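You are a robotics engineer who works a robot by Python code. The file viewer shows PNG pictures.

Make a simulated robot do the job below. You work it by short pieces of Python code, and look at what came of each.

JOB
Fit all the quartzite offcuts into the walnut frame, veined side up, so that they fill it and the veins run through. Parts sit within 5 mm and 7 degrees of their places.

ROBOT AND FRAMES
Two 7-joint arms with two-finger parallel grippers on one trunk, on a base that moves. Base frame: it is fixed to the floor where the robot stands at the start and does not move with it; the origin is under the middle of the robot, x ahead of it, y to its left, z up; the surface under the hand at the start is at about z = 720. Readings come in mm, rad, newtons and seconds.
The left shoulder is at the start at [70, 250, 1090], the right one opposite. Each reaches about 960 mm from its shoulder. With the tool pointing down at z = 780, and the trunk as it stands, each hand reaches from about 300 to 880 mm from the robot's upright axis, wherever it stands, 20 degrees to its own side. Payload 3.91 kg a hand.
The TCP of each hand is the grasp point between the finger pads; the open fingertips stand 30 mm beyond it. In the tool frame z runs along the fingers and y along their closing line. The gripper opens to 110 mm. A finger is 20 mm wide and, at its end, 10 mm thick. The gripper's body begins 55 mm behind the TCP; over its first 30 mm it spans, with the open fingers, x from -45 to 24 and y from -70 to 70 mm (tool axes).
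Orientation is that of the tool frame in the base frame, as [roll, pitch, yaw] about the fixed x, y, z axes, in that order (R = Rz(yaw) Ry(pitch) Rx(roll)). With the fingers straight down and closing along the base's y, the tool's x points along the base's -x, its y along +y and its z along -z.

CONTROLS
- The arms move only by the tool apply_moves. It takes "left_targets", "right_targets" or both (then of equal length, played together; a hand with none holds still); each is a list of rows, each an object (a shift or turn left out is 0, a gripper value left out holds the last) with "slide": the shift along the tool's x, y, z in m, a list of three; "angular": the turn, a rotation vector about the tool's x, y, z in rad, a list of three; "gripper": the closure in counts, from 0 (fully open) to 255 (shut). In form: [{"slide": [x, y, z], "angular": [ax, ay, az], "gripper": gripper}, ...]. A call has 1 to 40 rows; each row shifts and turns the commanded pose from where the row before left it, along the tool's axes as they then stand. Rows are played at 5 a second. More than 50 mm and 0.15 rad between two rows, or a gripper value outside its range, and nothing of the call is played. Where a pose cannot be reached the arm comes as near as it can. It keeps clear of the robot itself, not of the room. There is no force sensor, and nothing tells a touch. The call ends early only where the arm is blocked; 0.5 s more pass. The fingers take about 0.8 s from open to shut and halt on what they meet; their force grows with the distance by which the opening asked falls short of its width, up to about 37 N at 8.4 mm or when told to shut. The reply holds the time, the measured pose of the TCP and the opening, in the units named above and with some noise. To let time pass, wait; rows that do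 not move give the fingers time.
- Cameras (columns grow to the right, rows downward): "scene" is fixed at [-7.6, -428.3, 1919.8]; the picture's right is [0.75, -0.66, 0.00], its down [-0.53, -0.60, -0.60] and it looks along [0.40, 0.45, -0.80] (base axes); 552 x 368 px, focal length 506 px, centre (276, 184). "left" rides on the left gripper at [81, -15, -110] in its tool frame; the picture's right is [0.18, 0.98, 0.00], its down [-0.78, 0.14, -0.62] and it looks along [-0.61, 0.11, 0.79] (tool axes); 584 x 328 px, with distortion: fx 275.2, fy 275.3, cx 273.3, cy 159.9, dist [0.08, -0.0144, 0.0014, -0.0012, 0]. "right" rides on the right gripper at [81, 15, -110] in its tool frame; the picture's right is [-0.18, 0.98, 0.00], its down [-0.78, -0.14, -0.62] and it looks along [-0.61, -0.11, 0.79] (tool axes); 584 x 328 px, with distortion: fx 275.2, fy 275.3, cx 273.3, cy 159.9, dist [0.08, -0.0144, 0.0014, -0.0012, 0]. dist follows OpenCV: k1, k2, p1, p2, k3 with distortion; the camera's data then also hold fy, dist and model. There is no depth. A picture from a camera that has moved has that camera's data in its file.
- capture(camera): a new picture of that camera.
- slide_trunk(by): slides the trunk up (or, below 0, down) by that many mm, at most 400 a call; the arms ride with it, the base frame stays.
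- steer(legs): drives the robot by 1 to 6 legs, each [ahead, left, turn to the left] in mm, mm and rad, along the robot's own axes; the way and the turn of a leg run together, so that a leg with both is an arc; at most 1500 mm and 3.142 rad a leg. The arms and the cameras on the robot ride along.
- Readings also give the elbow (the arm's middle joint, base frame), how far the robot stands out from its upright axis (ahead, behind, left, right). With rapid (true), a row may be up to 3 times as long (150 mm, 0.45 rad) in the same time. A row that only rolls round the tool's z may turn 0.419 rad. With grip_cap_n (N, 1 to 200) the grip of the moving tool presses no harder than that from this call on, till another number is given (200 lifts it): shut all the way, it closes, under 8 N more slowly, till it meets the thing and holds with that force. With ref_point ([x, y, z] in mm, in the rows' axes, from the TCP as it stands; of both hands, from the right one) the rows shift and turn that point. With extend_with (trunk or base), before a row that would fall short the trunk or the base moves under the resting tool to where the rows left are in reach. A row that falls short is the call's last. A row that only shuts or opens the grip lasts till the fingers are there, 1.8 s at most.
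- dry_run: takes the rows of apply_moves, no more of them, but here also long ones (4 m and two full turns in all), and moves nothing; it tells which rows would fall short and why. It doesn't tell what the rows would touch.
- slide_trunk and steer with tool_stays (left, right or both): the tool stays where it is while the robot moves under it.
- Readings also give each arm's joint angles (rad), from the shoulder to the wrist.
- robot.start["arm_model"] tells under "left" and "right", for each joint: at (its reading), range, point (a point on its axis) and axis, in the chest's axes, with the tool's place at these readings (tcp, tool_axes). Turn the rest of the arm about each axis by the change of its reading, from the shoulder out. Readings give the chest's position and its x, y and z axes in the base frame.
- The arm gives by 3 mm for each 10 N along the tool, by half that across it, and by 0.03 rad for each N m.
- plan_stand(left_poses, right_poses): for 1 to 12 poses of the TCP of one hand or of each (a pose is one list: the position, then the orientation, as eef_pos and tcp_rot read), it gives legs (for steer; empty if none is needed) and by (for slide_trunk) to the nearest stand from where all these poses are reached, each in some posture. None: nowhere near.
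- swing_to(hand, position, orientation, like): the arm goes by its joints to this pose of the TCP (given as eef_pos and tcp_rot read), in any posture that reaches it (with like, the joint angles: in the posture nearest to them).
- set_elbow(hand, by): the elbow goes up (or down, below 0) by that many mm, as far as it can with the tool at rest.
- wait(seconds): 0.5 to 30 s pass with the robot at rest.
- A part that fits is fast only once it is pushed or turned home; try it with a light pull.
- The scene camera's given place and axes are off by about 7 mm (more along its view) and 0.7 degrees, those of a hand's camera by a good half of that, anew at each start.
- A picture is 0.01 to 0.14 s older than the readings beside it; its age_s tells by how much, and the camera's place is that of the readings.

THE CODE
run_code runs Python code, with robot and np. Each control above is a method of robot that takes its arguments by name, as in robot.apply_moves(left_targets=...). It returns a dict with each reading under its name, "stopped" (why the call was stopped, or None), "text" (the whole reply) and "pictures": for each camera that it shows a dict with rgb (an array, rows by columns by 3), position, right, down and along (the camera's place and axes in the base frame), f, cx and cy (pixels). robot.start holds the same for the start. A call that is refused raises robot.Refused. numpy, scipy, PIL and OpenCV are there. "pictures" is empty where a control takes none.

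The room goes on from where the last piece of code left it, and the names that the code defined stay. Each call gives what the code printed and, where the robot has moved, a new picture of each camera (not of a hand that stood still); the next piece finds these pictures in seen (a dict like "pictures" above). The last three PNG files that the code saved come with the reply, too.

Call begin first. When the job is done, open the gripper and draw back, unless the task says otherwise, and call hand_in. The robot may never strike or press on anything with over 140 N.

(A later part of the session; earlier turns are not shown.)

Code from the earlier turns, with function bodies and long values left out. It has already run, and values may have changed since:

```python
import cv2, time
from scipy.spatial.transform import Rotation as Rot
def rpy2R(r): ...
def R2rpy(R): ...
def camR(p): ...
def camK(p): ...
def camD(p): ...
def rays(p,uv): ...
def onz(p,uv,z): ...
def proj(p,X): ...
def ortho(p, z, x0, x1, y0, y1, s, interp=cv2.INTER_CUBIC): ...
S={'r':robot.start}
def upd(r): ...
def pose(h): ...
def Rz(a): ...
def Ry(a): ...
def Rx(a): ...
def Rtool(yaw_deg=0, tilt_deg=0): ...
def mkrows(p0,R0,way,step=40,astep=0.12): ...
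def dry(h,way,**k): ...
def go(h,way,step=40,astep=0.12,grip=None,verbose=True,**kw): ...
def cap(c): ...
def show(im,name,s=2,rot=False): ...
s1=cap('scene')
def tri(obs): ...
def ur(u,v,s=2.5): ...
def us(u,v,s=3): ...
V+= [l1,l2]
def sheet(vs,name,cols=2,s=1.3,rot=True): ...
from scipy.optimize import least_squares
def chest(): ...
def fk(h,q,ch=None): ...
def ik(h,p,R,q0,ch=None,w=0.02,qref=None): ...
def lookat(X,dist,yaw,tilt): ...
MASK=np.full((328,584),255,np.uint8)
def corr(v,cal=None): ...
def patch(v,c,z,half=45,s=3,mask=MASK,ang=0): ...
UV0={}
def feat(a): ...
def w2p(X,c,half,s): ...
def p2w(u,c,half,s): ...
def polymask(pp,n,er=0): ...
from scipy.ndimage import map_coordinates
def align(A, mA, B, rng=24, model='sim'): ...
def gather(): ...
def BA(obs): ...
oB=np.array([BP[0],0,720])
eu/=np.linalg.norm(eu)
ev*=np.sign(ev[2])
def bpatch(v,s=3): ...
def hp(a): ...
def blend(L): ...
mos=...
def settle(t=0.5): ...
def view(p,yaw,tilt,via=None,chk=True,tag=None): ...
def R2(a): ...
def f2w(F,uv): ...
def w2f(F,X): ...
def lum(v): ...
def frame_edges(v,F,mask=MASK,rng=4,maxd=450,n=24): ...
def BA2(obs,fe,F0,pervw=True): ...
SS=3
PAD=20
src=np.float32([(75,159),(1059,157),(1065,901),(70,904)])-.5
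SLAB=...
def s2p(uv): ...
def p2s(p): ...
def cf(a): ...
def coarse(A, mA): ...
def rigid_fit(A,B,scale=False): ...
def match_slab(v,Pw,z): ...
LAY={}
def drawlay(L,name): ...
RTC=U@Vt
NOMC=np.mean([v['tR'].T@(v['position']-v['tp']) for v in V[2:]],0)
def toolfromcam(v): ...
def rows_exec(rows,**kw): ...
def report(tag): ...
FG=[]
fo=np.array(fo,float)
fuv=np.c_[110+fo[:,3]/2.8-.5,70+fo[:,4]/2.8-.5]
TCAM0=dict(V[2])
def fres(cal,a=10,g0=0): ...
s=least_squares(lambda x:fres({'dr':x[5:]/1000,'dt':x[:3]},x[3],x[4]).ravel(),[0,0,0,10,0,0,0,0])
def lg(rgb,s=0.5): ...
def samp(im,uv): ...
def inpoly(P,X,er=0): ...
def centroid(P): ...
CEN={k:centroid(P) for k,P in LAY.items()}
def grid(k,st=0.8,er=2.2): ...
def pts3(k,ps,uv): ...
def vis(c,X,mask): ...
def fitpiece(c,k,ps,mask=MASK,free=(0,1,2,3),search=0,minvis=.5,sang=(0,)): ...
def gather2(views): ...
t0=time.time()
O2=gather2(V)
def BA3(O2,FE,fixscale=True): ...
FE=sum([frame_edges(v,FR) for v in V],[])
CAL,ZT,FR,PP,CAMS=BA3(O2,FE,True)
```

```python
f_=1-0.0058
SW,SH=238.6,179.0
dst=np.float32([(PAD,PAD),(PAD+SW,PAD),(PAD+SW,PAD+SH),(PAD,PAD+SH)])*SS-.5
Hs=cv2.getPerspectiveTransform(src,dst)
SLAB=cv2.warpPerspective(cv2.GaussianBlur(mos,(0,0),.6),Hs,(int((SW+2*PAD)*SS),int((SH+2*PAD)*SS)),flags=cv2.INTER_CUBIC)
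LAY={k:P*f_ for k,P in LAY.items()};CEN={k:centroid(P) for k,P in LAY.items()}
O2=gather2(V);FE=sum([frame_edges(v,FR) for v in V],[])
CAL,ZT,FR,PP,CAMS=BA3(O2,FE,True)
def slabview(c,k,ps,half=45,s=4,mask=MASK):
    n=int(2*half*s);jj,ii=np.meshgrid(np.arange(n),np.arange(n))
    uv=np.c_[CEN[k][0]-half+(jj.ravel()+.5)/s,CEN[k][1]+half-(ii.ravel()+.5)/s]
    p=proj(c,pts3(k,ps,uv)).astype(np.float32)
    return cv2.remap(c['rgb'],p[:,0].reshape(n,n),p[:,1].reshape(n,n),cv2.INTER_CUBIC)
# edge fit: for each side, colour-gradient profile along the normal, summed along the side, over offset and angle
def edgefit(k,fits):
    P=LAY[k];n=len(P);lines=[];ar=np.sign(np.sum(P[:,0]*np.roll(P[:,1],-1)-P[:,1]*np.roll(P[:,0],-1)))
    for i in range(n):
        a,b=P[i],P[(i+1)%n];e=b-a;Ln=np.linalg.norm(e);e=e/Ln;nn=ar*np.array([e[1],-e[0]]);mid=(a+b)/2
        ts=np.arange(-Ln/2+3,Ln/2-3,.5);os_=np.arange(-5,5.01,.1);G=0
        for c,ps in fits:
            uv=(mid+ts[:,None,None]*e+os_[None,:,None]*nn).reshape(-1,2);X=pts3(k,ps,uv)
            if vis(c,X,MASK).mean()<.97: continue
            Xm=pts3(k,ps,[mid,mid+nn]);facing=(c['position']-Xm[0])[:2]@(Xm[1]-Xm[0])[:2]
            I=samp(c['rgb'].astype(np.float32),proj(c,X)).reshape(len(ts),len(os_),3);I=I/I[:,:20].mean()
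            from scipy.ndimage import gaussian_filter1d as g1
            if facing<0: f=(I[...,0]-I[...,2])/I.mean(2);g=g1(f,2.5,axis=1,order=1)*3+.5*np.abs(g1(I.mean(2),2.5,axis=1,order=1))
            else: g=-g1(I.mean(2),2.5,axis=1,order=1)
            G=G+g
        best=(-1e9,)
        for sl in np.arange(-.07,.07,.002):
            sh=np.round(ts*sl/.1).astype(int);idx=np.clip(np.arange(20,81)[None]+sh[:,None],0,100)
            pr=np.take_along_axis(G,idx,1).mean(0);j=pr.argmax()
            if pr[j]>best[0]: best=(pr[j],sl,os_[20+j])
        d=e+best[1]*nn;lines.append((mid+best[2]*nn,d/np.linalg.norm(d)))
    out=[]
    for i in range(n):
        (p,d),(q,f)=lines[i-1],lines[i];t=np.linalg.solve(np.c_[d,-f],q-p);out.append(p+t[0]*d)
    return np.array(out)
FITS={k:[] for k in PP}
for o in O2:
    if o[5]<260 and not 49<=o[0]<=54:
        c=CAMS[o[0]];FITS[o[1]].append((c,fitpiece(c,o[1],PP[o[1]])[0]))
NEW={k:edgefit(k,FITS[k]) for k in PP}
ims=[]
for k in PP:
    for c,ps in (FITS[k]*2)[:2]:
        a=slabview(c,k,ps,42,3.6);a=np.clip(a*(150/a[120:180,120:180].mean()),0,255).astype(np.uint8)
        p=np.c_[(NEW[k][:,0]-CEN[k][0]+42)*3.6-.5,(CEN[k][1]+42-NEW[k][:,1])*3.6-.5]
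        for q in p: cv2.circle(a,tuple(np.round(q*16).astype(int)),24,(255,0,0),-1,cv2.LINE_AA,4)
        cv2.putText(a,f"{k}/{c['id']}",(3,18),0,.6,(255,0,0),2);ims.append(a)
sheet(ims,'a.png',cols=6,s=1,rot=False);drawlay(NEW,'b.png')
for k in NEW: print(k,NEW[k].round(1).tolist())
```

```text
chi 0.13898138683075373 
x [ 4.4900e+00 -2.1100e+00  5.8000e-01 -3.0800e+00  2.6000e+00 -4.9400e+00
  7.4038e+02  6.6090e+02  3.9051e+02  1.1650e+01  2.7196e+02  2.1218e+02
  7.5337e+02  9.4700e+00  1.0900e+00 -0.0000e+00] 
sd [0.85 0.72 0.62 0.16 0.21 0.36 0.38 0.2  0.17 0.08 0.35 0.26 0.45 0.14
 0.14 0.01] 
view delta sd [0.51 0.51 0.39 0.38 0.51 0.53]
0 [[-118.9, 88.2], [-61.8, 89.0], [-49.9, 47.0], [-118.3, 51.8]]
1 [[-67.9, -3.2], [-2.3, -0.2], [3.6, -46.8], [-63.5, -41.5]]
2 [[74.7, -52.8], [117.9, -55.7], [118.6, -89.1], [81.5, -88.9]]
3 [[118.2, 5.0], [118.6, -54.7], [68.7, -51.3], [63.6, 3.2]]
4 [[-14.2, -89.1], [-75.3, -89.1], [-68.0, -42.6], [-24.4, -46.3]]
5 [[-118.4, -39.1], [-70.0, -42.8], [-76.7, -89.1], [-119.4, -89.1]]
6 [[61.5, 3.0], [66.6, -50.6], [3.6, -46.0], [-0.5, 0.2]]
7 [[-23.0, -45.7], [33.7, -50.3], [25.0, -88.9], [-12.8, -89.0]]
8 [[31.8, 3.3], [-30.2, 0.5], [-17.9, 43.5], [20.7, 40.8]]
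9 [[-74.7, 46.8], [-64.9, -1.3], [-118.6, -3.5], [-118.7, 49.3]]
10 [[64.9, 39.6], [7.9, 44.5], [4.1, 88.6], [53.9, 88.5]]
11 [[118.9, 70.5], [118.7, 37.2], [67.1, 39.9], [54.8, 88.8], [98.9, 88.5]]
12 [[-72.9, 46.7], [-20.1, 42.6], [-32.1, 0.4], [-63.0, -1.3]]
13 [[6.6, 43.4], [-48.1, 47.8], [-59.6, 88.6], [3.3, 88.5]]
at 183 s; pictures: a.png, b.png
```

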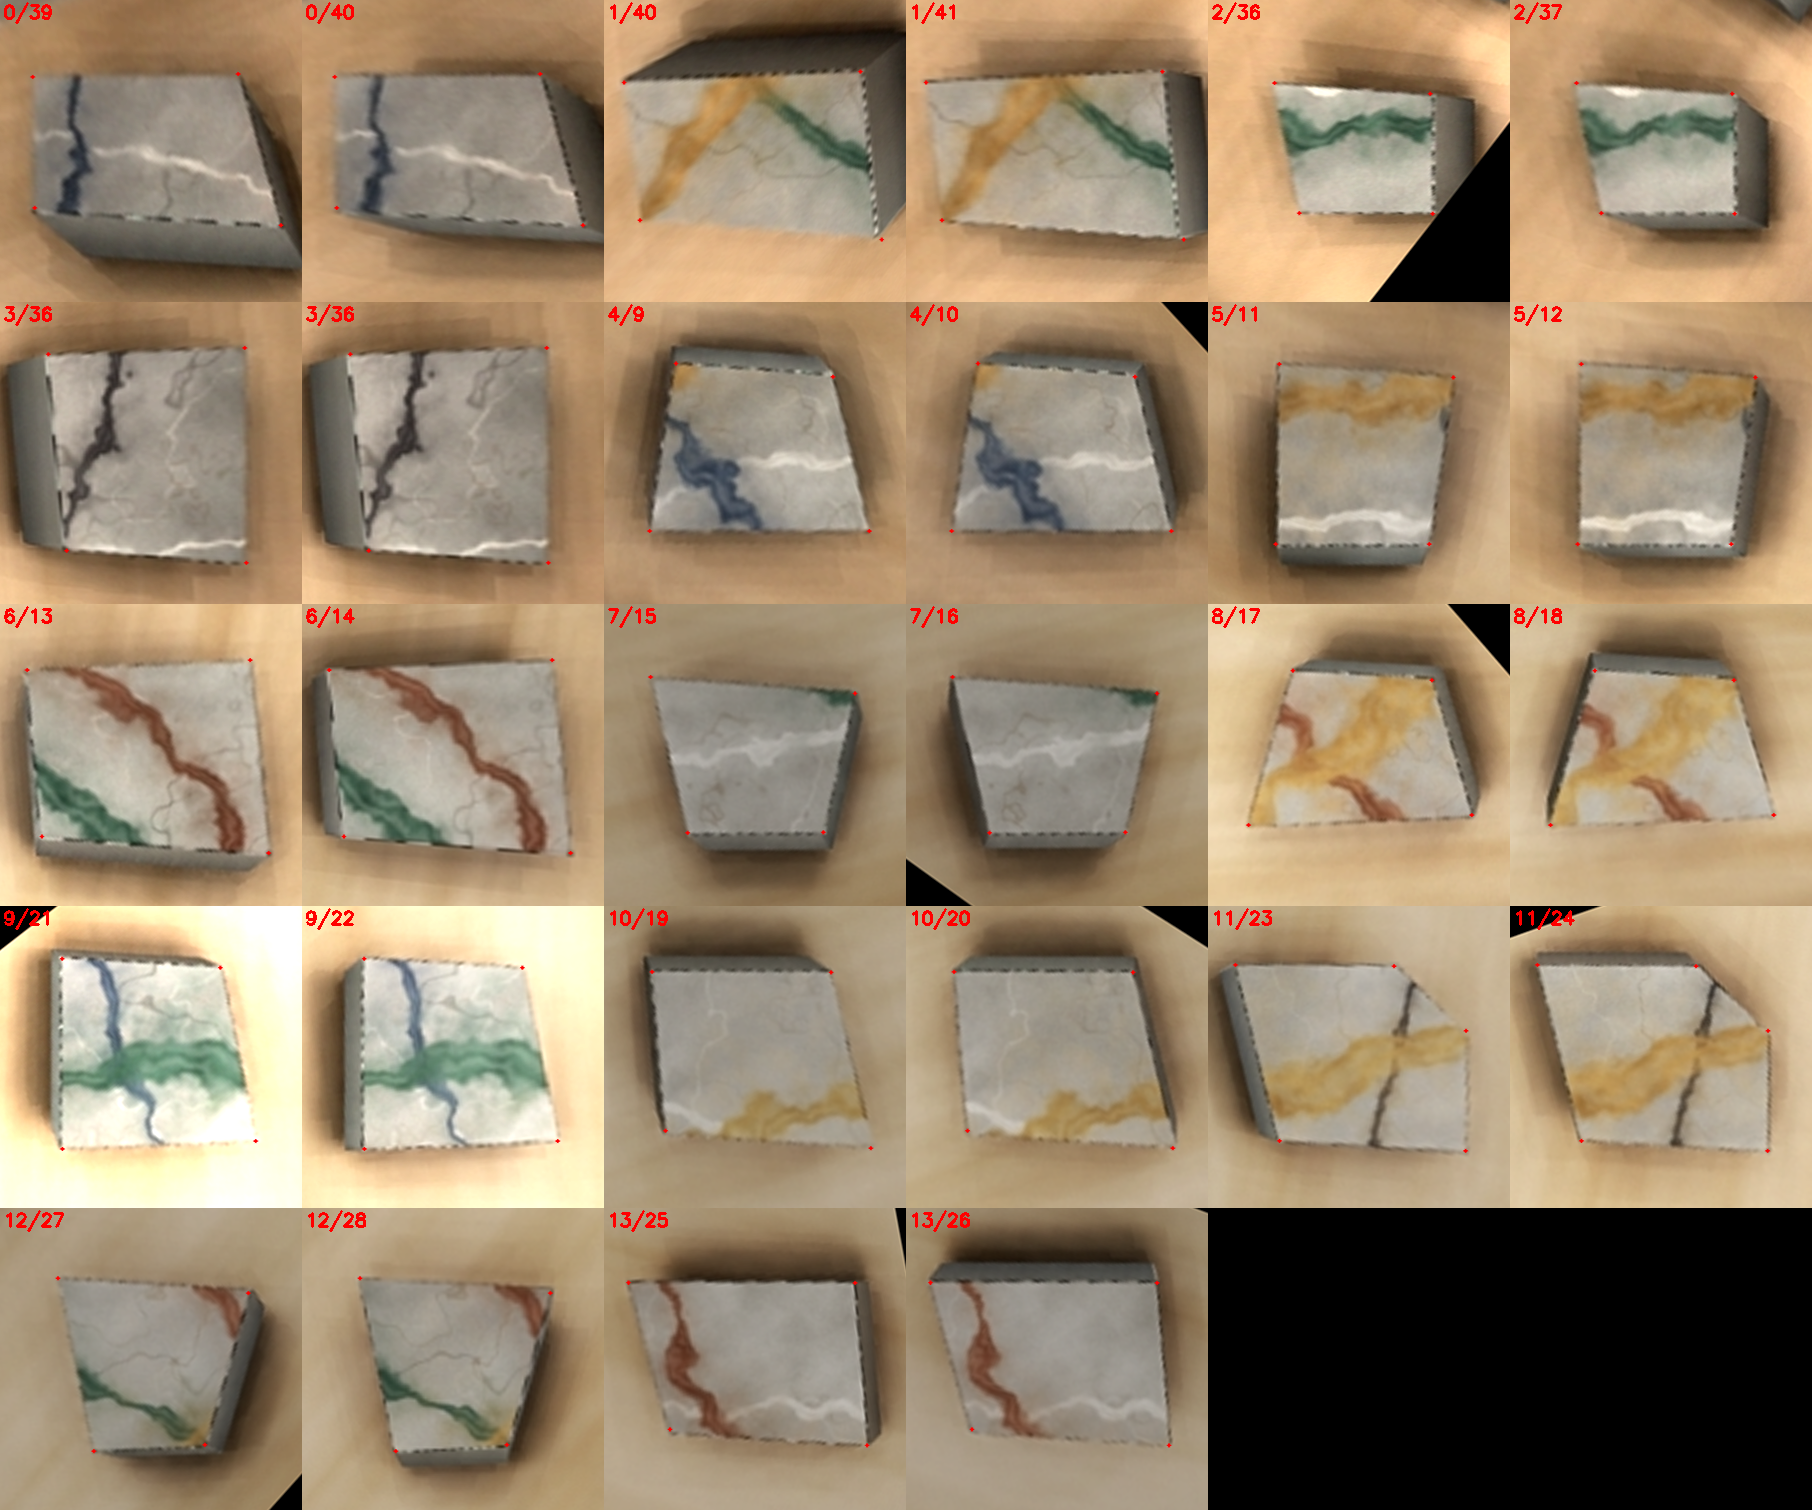

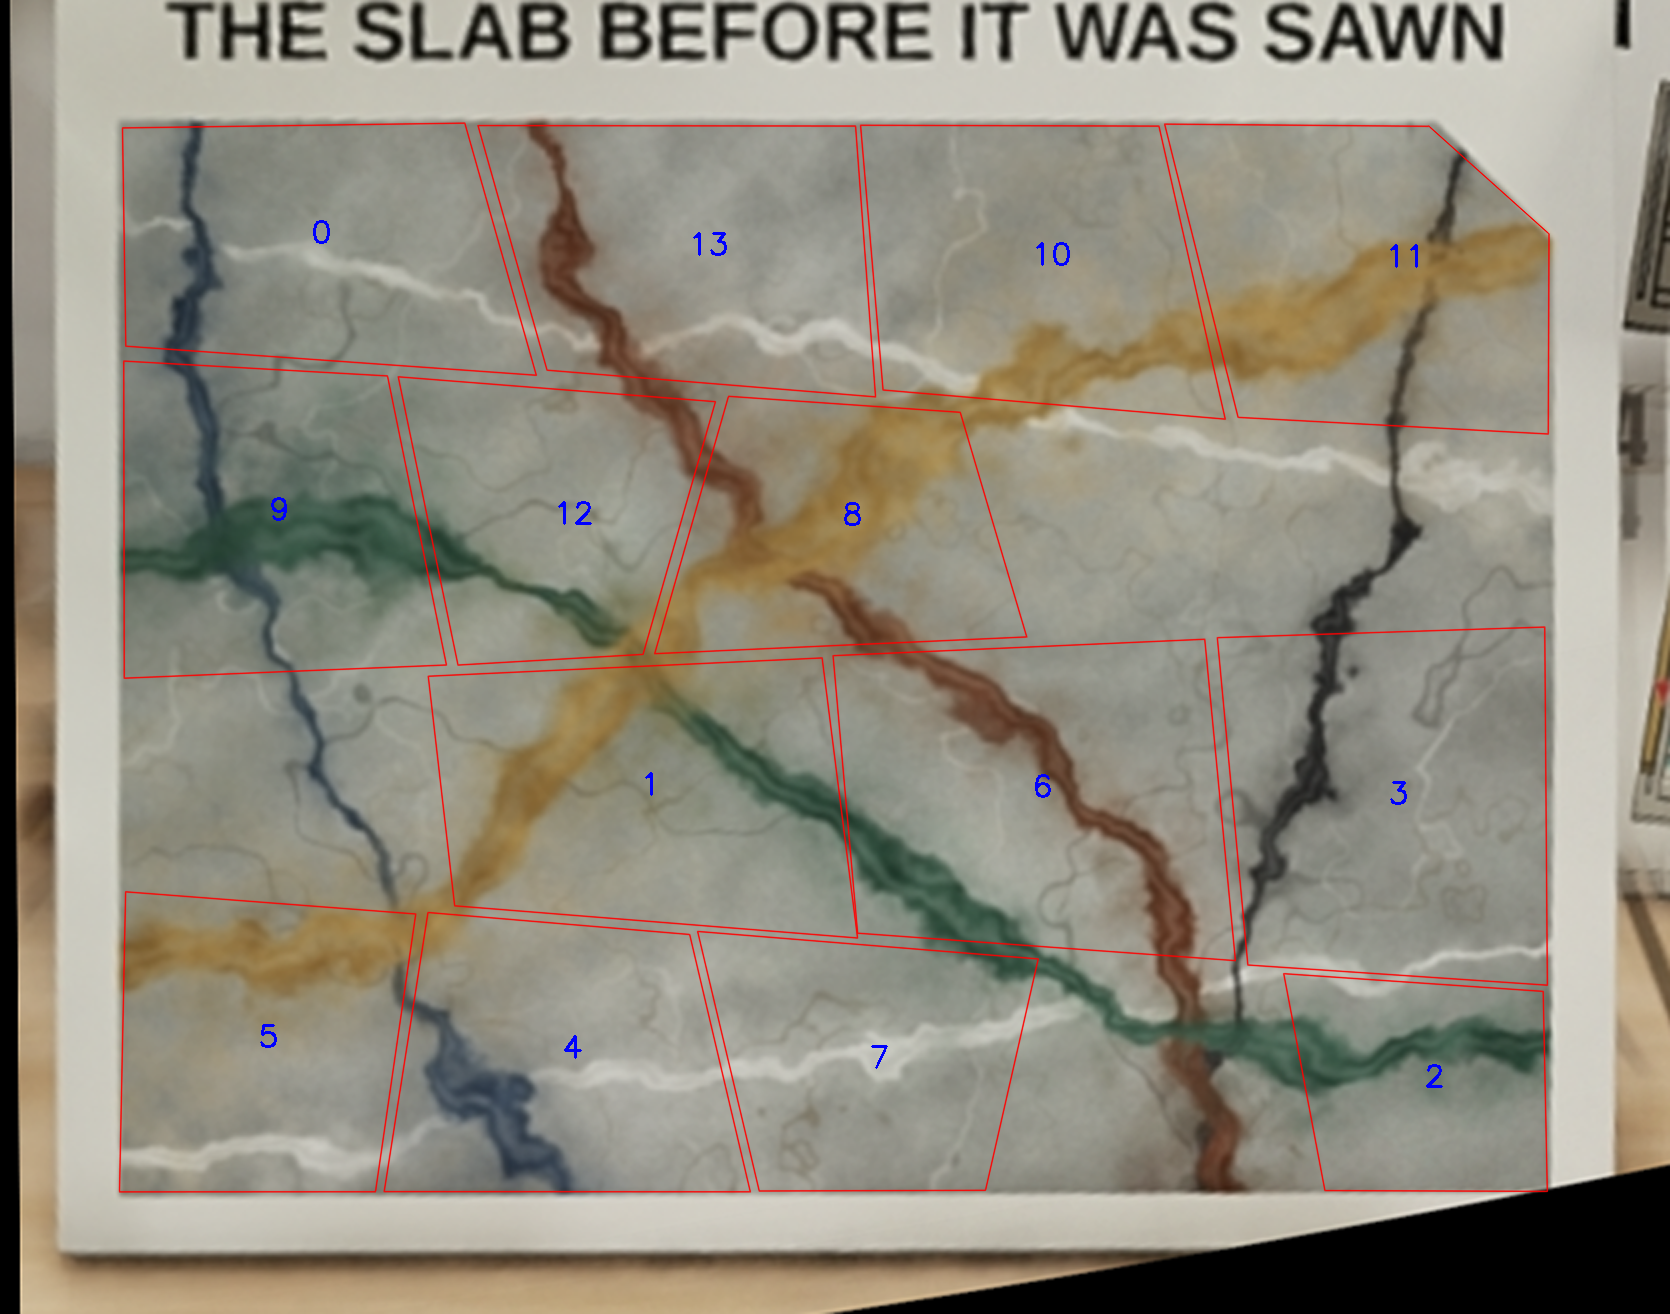

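```python
# regularised cut model
rowsK=[[0,13,10,11],[9,12,8,14,16],[15,1,6,3],[5,4,7,17,2]]
XW,YW=118.75,88.9
def build(x):
    kf=x[0];L=[None]+[x[1+2*i:3+2*i] for i in range(3)]+[None];cuts=x[7:].reshape(-1,2);ci=0;out={}
    for r,ks in enumerate(rowsK):
        top=(YW,0) if r==0 else (L[r][0]-kf/2,L[r][1]);bot=(-YW,0) if r==3 else (L[r+1][0]+kf/2,L[r+1][1]);vm=67.5-45*r
        for j,k in enumerate(ks):
            lf=(-XW,0) if j==0 else (cuts[ci+j-1][0]+kf/2*np.hypot(1,cuts[ci+j-1][1]),cuts[ci+j-1][1])
            rt=(XW,0) if j==len(ks)-1 else (cuts[ci+j][0]-kf/2*np.hypot(1,cuts[ci+j][1]),cuts[ci+j][1])
            def X(c,h): return np.linalg.solve([[1,-c[1]],[-h[1],1]],[c[0]-c[1]*vm,h[0]])
            out[k]=np.array([X(lf,top),X(rt,top),X(rt,bot),X(lf,bot)])
        ci+=len(ks)-1
    return out
x0=np.r_[1.7,43.5,-.06,1,.04,-46.5,-.07,np.array([(-55,-.28),(5,-.08),(60,-.24),(-69,-.2),(-25,.28),(27,-.28),(72,0),(-66.5,-.1),(0.5,-.1),(65,-.09),(-72.5,.15),(-18.5,-.24),(30.5,.22),(77,-.19)]).ravel()]
def f(x):
    B=build(x);r=[]
    for k,P in NEW.items():
        for p in P:
            d=B[k]-p;j=np.linalg.norm(d,axis=1).argmin()
            if k==11 and p[0]>90 and p[1]>60: continue
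            r+=list(d[j])
    return np.r_[r,(x-x0)*1e-3]
s=least_squares(f,x0,loss='soft_l1',f_scale=.4);XC=s.x;print('kerf',XC[0],'rms',np.std(s.fun))
def setlay():
    global LAY
    LAY=build(XC);P=LAY[11];LAY[11]=np.array([P[0],(99.0,YW),(XW,70.0),P[2],P[3]])
oldC=dict(CEN);setlay();CEN={k:centroid(P) for k,P in LAY.items()}
for k in PP: PP[k][:2]+=f2w(np.array([0,0,PP[k][2]]),CEN[k]-oldC[k])[0]
def crop_overlay(c,lines,ctr,half=55,s=6,gam=.75):
    u=proj(c,[ctr])[0];x0_,y0_=int(u[0]-half),int(u[1]-half)
    M=np.array([[s,0,-(x0_-.5)*s-.5],[0,s,-(y0_-.5)*s-.5]],float)
    im=cv2.warpAffine((255*(c['rgb']/255.)**gam).astype(np.uint8),M,(2*half*s,2*half*s),flags=cv2.INTER_CUBIC)
    for X,col in lines:
        X=np.array(X,float);X=np.vstack([np.linspace(X[i],X[i+1],12) for i in range(len(X)-1)]) if len(X)>1 else X
        p=proj(c,X)@M[:,:2].T+M[:,2]
        for q in p:
            if abs(q).max()<3000: cv2.circle(im,tuple(np.round(q*16).astype(int)),18,col,-1,cv2.LINE_AA,4)
    return np.ascontiguousarray(im[::-1,::-1])
ims=[]
for k,i in [(3,36),(0,39),(1,40),(5,11),(13,26),(2,37)]:
    c=CAMS[i];ps=fitpiece(c,k,PP[k])[0];P=np.vstack([LAY[k],LAY[k][:1]]);T=pts3(k,ps,P)
    ims.append(crop_overlay(c,[(T,(255,0,0)),(T-[0,0,18],(0,255,0))],T.mean(0)-[0,0,8],55,5))
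sheet(ims,'a.png',cols=3,s=1,rot=False)
def rect(w,h,z): return np.c_[f2w(FR,[(-w/2,-h/2),(w/2,-h/2),(w/2,h/2),(-w/2,h/2),(-w/2,-h/2)]),np.full(5,z)]
ims=[]
for i,cn in [(43,(-115,85)),(44,(115,85)),(45,(115,-85)),(45,(115,85)),(17,(125,-95)),(11,(-125,-95))]:
    c=CAMS[i];ims.append(crop_overlay(c,[(rect(FR[3],FR[4],FR[5]),(255,0,0))],np.r_[f2w(FR,cn)[0],748],45,6,.55))
sheet(ims,'b.png',cols=3,s=1,rot=False)
```

```text
kerf 1.7084048971736738 rms 0.280187260129336
at 183 s; pictures: a.png, b.png
```

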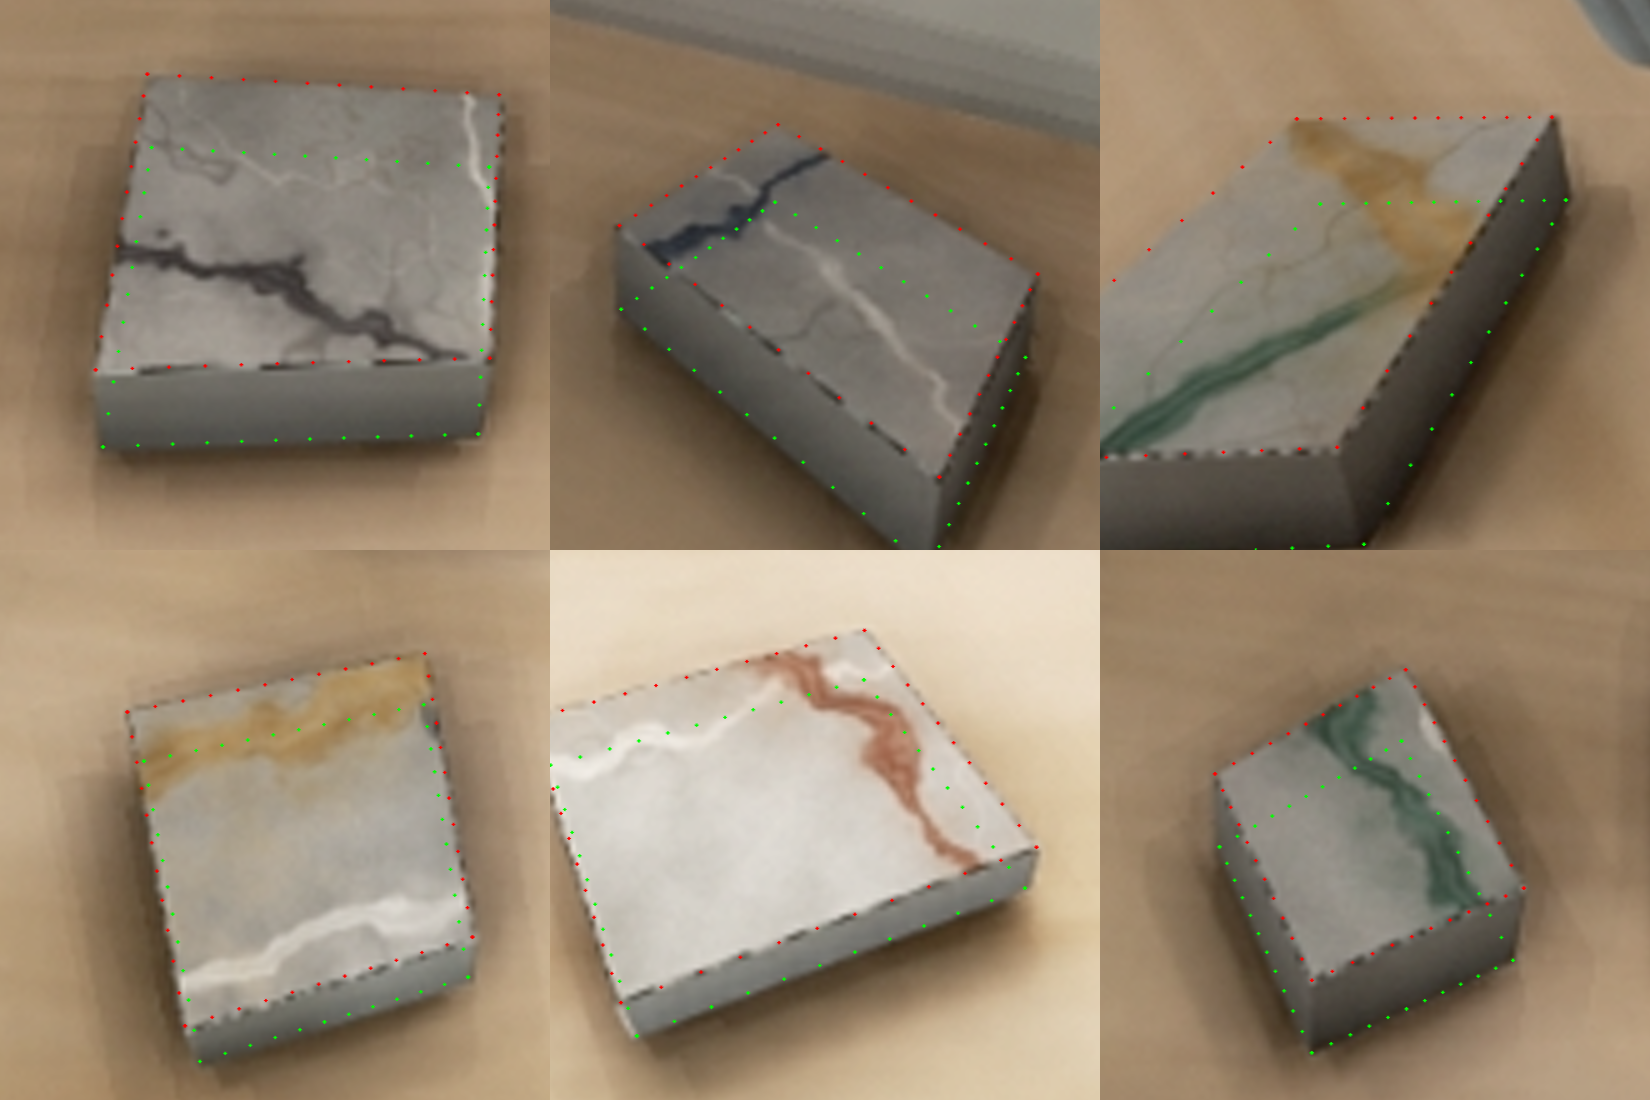

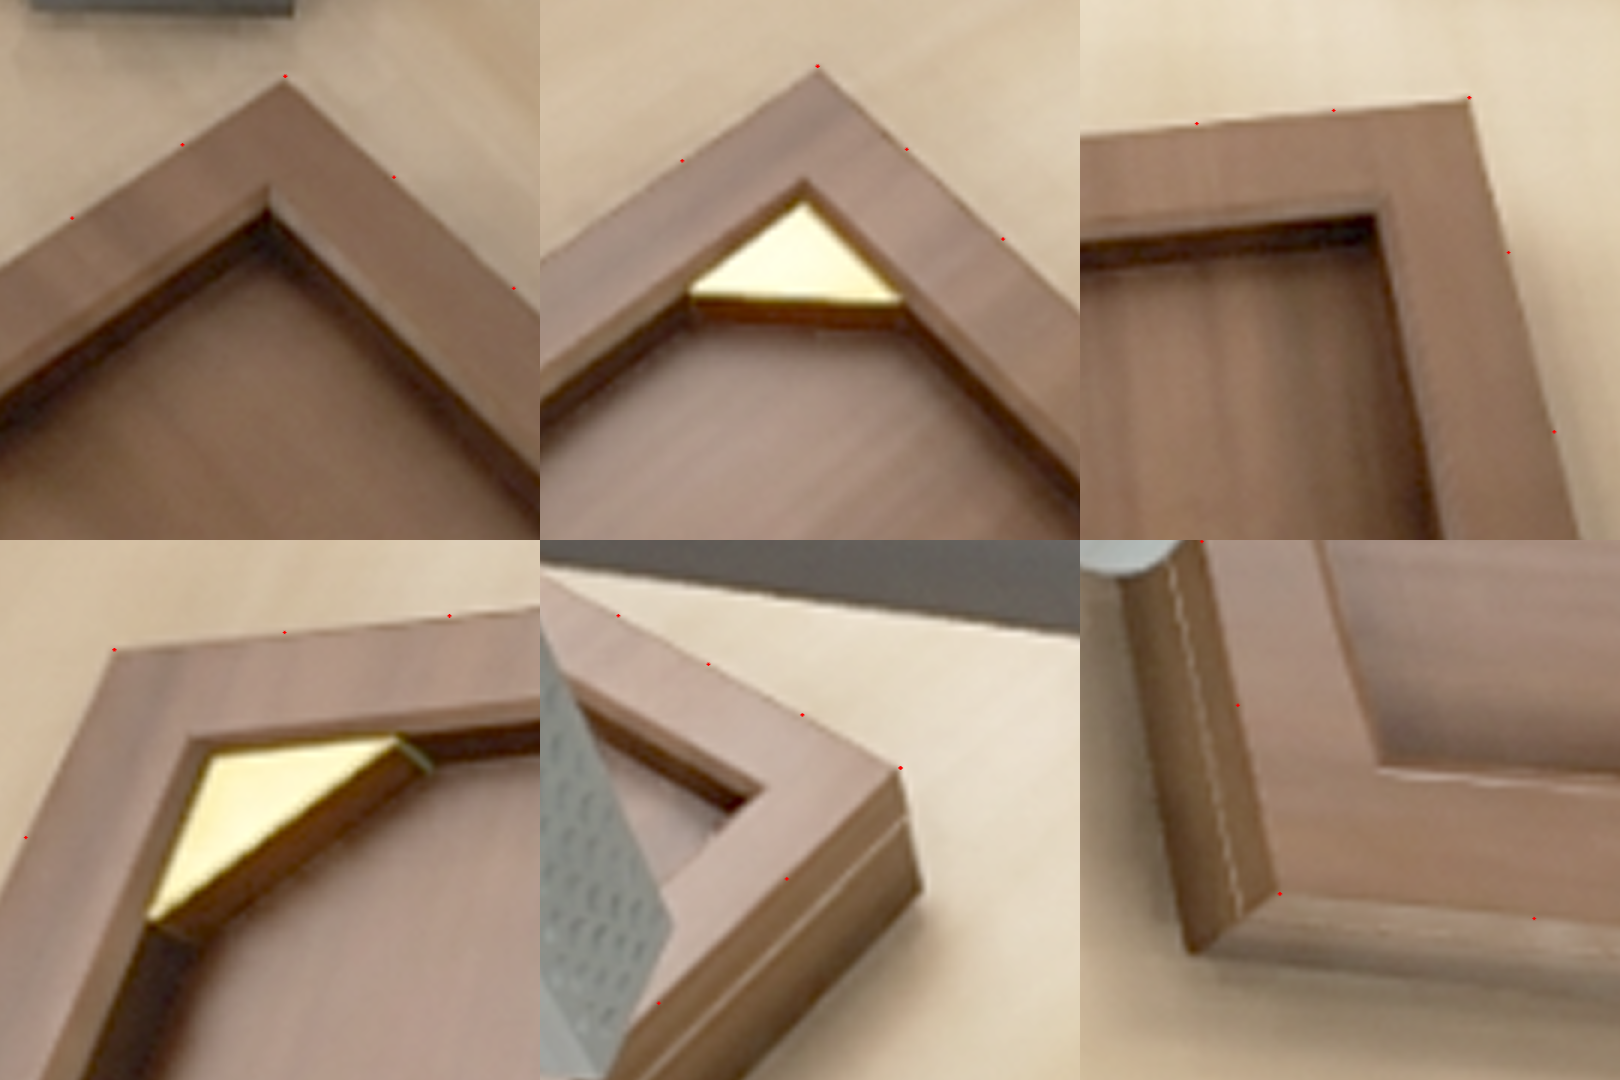

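```python
def uncrop(c,ctr,half,s,X,Y):
    u=proj(c,[ctr])[0];x0_,y0_=int(u[0]-half),int(u[1]-half);n=2*half*s
    return np.array([(n-X)/s+x0_-.5,(n-Y)/s+y0_-.5])
ctr=np.r_[f2w(FR,(115,85))[0],748]
for nm,a,b in [('outer',(818,67),(114,650)),('chamfer',(804,178),(191,738)),('apex',(804,202),(211,756)),('brassL',(691,293),(147,920)),('brassR',(901,301),(399,738)),('floorL',(693,326),(196,940)),('floorR',(898,333),(436,770))]:
    X,e=tri([(CAMS[44],uncrop(CAMS[44],ctr,45,6,a[0]-540,a[1])),(CAMS[45],uncrop(CAMS[45],ctr,45,6,b[0],b[1]-540))]);print(nm,w2f(FR,[X])[0].round(1),X[2].round(1),e)
ims=[]
for i,cn in [(43,(-115,85)),(44,(115,85)),(45,(115,-85)),(45,(115,85)),(17,(125,-95)),(47,(-120,0))]:
    c=CAMS[i];R_=lambda w,h,z:np.vstack([np.linspace(a,b,4)[:-1] for a,b in zip(rect(w,h,z)[:-1],rect(w,h,z)[1:])]+[rect(w,h,z)[:1]])
    ims.append(crop_overlay(c,[(R_(244,184,FR[5]),(255,0,0)),(R_(241,181,FR[5]-3),(0,255,0)),(R_(241,181,FR[5]-14),(0,160,255)),(R_(272,212,720.5),(0,0,255))],np.r_[f2w(FR,cn)[0],748],45,6,.5))
sheet(ims,'b.png',cols=3,s=1,rot=False)
```

```text
outer [135.7 105.8] 753.7 [array([ 0.1, -0. ]), array([-0.1,  0.1])]
chamfer [122.2  92.8] 753.3 [array([ 0., -0.]), array([-0.,  0.])]
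apex [120.   90.3] 752.3 [array([ 0.1, -0. ]), array([-0.1,  0.1])]
brassL [99.4 89. ] 753.3 [array([ 0.3, -0. ]), array([-0.3,  0.3])]
brassR [120.8  71. ] 749.9 [array([-0.1,  0. ]), array([ 0.1, -0.1])]
floorL [98.5 87.5] 747.5 [array([-0.3,  0. ]), array([ 0.4, -0.3])]
floorR [120.7  71.2] 740.6 [array([-0.2,  0. ]), array([ 0.2, -0.2])]
at 183 s; pictures: b.png
```

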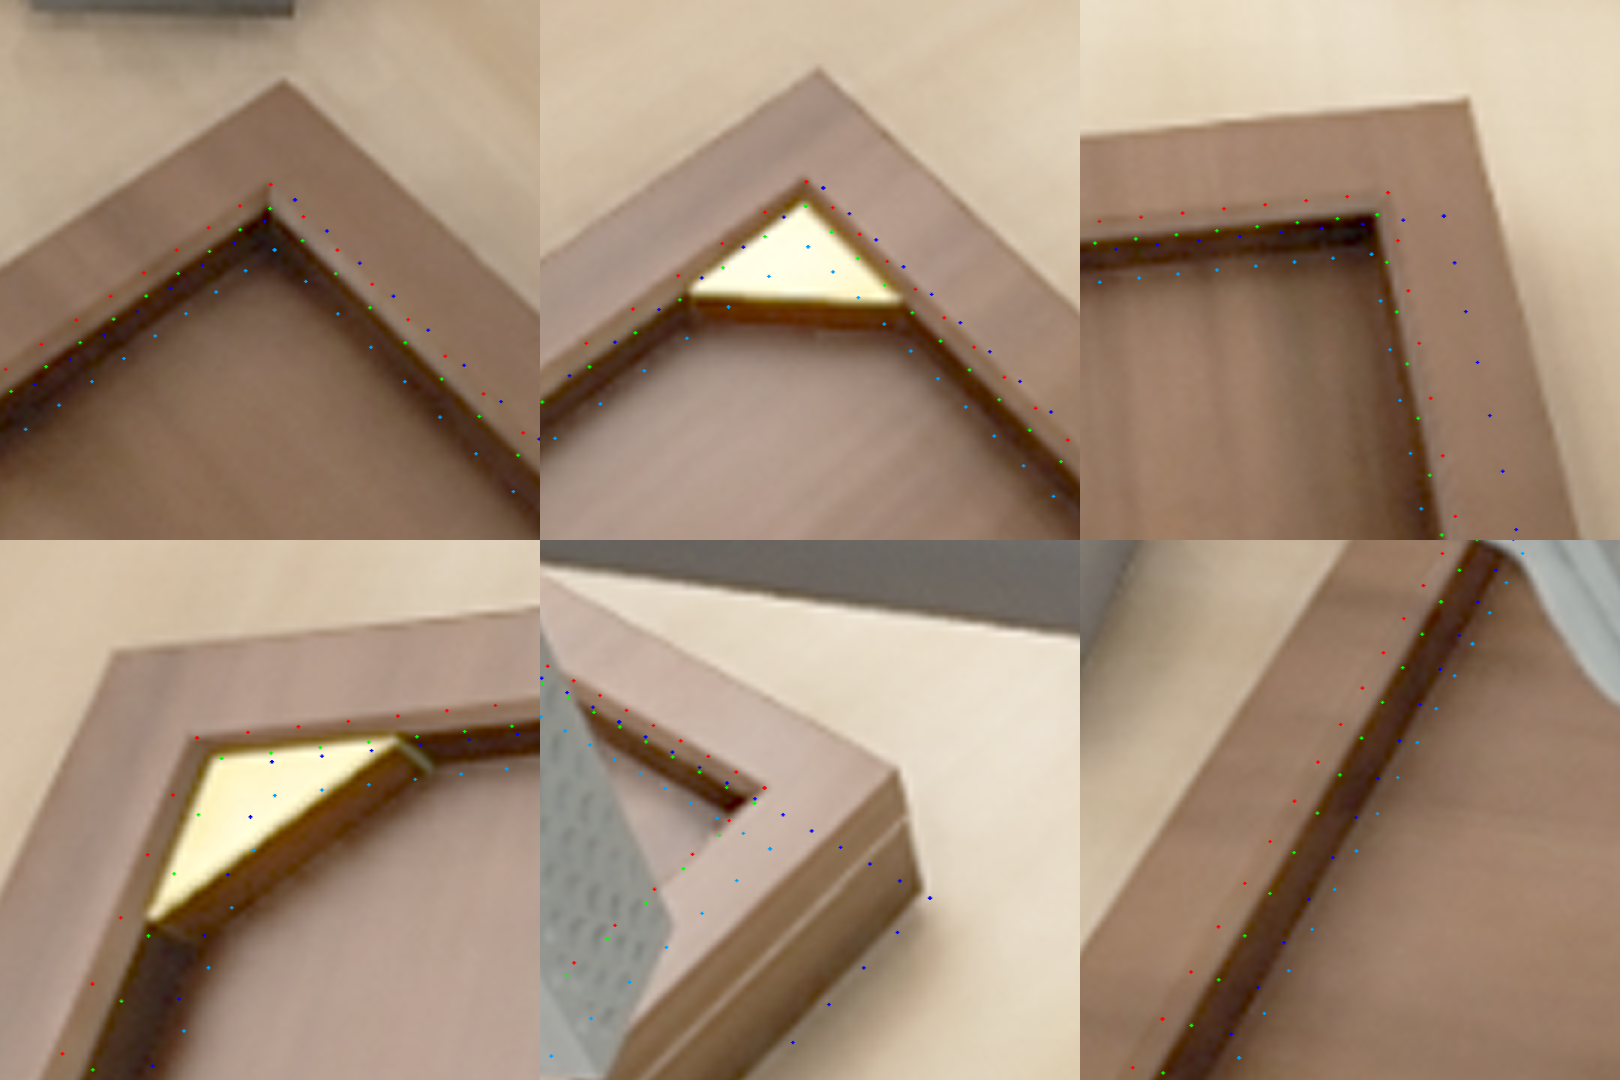

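```python
for nm,(px,py) in dict(TL=(33,42),TR=(1106,42),BL=(27,944),BR=(1110,942)).items(): print(nm,(oB+(px/3-190)*eu+(320-py/3)*ev).round(1))
c1=corr(V[1]);c0=corr(V[0])
print('wall line',onz(c1,[ur(372,820),ur(600,612),ur(780,452)],722).round(),onz(c0,[ur(0,727),ur(480,508),ur(800,362)],722).round())
print('foot',onz(c1,[ur(819,624),ur(1118,757),ur(868,570),ur(1075,650),ur(955,425)],724).round())
print('card2 foot',onz(c1,[ur(868,383),ur(965,410)],724).round())
print('pcs',onz(c1,[ur(716,612),ur(807,497),ur(866,436),ur(888,404)],740).round())
print('scene foot',onz(s1,[us(1341,677),us(1345,748),us(1656,985)],722).round())
sheet([V[32],V[31],V[30],V[35]],'a.png',cols=2,s=1.6)
```

```text
TL [788.6 182.  985.7]
TR [ 795.7 -175.6  985.7]
BL [639.4 181.  724.6]
BR [ 646.8 -179.9  725.2]
wall line [[958. 419. 722.]
 [963. 255. 722.]
 [968. -14. 722.]] [[947. 722. 722.]
 [955. 460. 722.]
 [963. 112. 722.]]
foot [[ 830.  182.  724.]
 [ 639.  177.  724.]
 [ 823.  108.  724.]
 [ 672.  102.  724.]
 [ 837. -184.  724.]]
card2 foot [[ 961. -228.  724.]
 [ 838. -230.  724.]]
pcs [[ 887.  227.  740.]
 [ 899.   68.  740.]
 [ 899.  -68.  740.]
 [ 908. -154.  740.]]
scene foot [[ 845. -184.  722.]
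 [ 787. -232.  722.]
 [ 797. -534.  722.]]
at 183 s; pictures: a.png
```

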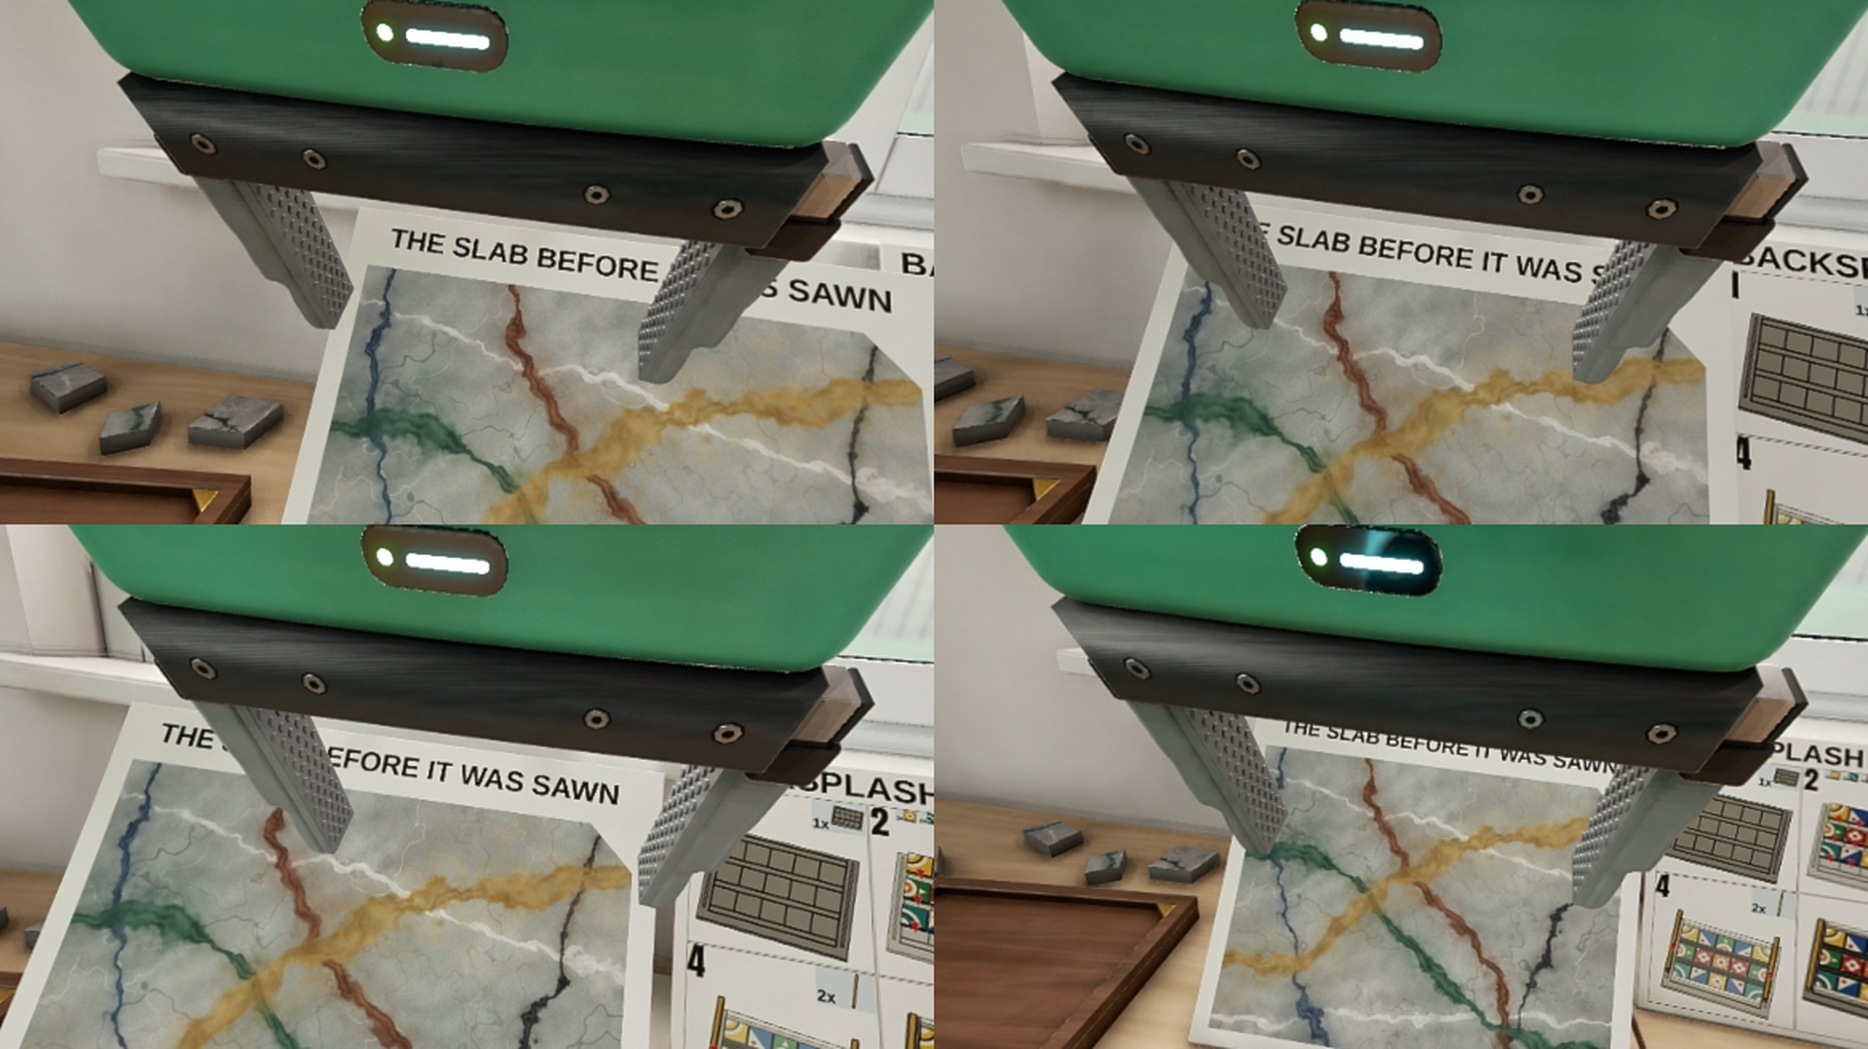

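```python
def u6(x,y): return ur(x,y,1.6)
X,e=tri([(corr(V[32]),u6(97,149)),(corr(V[31]),u6(27,144)),(corr(V[35]),u6(123,125)),(s1,us(897,62))]);print('sill top corner',X,e)
X2,e=tri([(corr(V[32]),u6(99,175)),(corr(V[31]),u6(33,169)),(corr(V[35]),u6(127,146)),(s1,us(899,80))]);print('sill bottom corner',X2,e)
print(tri([(corr(V[32]),u6(97,149)),(corr(V[31]),u6(27,144)),(corr(V[35]),u6(123,125))]))
print('scene edge',onz(s1,[us(897,62),us(1300,292),us(1656,495)],X[2]).round())
print('v1 top edge',onz(c1,[ur(0,400),ur(320,318)],X[2]).round(),'bottom',onz(c1,[ur(0,522),ur(380,393)],X2[2]).round())
print('card2 TL',tri([(corr(V[32]),u6(879,243)),(s1,us(1537,474))]))
for z in (975,): print('reveal',onz(s1,[us(955,42),us(1010,14),us(1656,372)],z).round())
show(s1['rgb'][0:200,280:552],'a.png',5)
im=robot.start['pictures']['scene']['rgb'];show(im[10:150,90:220],'b.png',7)
```

```text
sill top corner [921.81788688 515.4064785  981.09572566] [array([-0.2,  1. ]), array([-0.2,  0.1]), array([-0.4, -1. ]), array([-0.3, -0.1])]
sill bottom corner [925.79205244 519.62879985 955.0517994 ] [array([-1.7,  1.2]), array([-0.2, -0.3]), array([-1.1, -0.7]), array([-1.2,  0. ])]
(array([928.4918384 , 523.41505885, 979.96490997]), [array([0.2, 0.9]), array([-0.5, -0. ]), array([ 0.2, -0.8])])
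scene edge [[ 922.  515.  981.]
 [ 960.   33.  981.]
 [ 986. -299.  981.]]
v1 top edge [[932. 479. 981.]
 [937. 404. 981.]] bottom [[925. 489. 955.]
 [925. 397. 955.]]
card2 TL (array([ 931.23083247, -224.32333312,  984.44455572]), [array([-0.1, -0.1]), array([ 0. , -0.1])])
reveal [[ 997.  506.  975.]
 [1075.  502.  975.]
 [1115. -226.  975.]]
at 183 s; pictures: a.png, b.png
```

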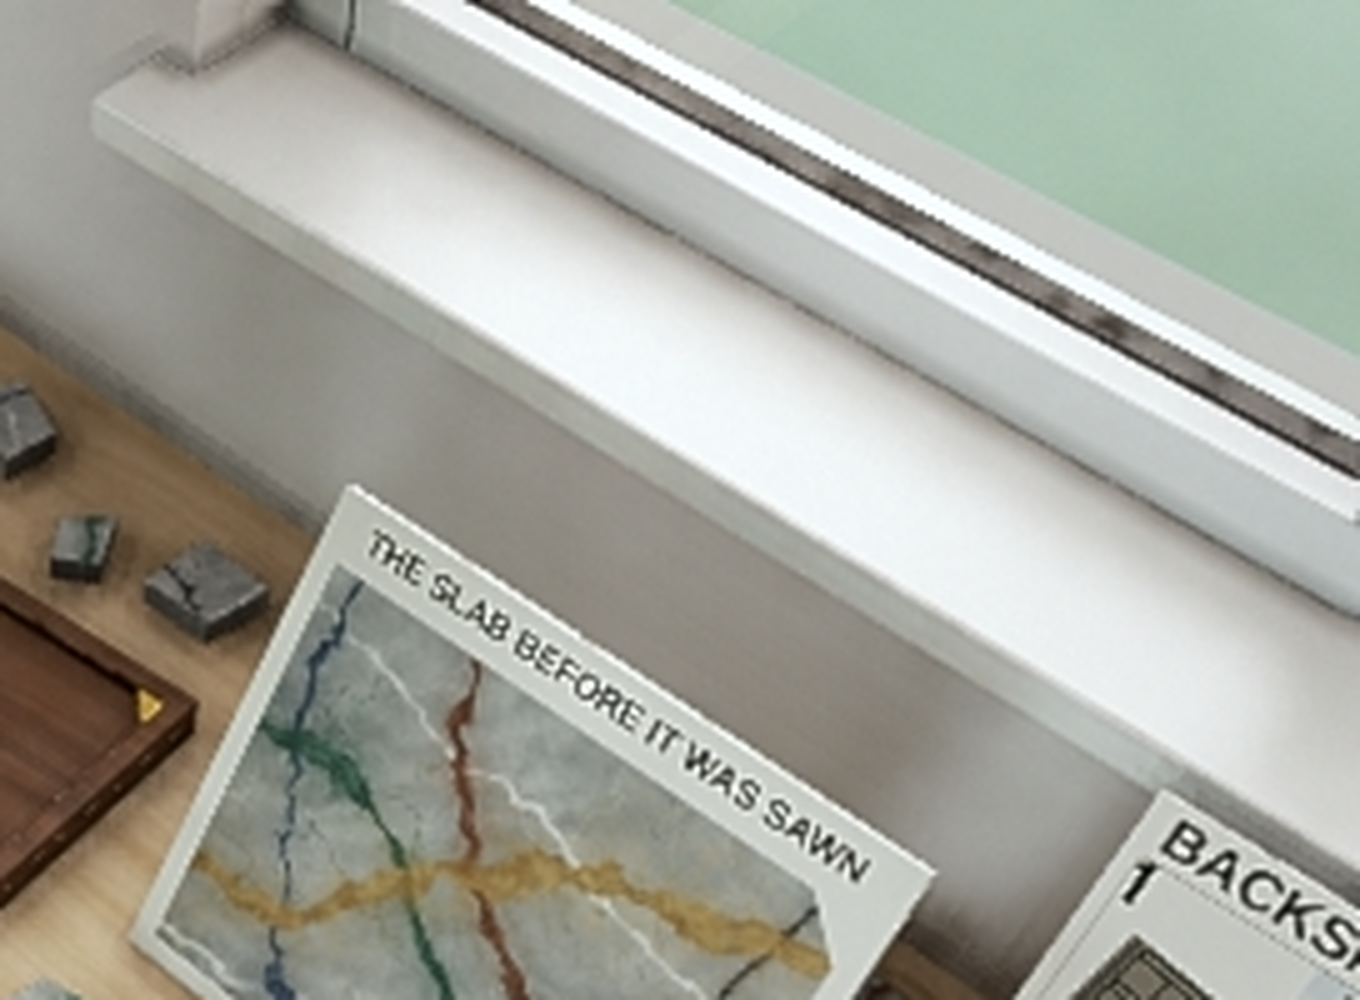

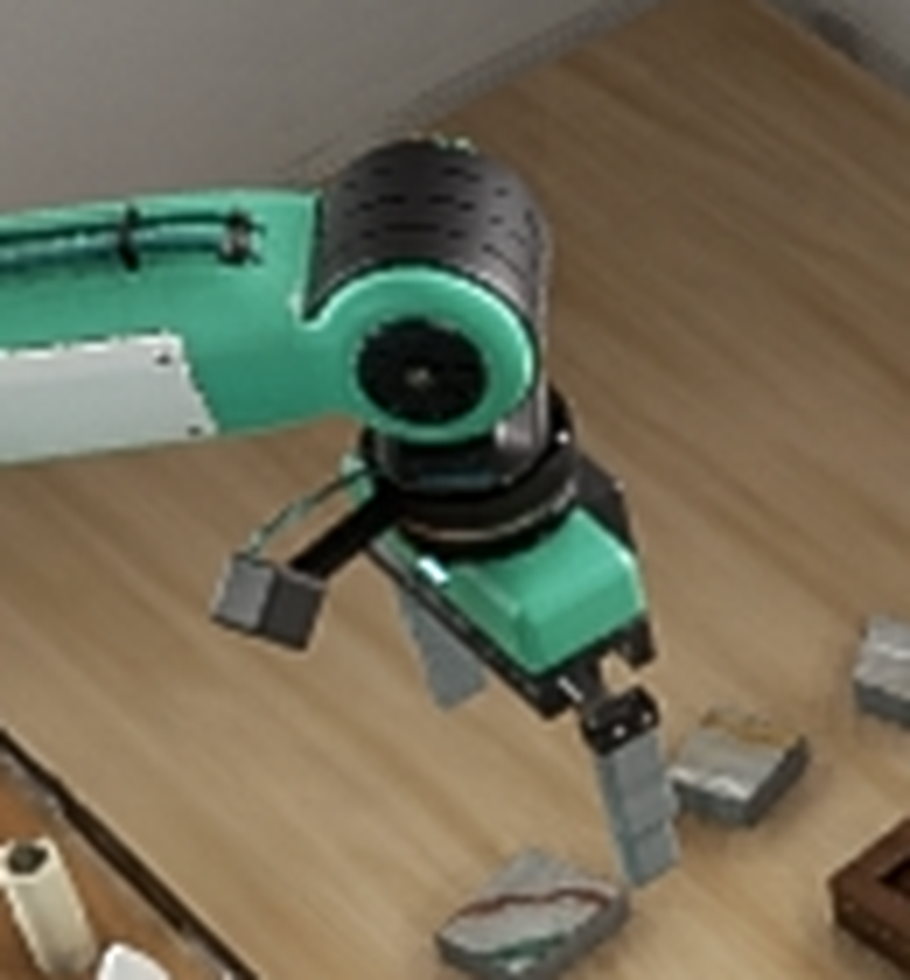

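```python
n1=len(V)
view((480,480,950),-75,0,tag='room')
view((450,450,950),-140,10,tag='room')
view((450,450,1000),-150,35,tag='room')
sheet(V[n1:],'a.png',cols=2,s=1.6)
```

```text
56 [480.3 480.7 949.6] [1.377, 1.419, -1.227, 1.937, 1.593, -1.723, -0.785]
57 [448.6 449.4 948.6] [1.318, 1.419, -1.169, 1.969, 1.761, -1.772, -1.871]
58 [451.2 449.6 999.7] [1.785, 1.29, -1.667, 1.693, 2.168, -2.014, -2.073]
at 193 s; pictures: scene, left, a.png
```

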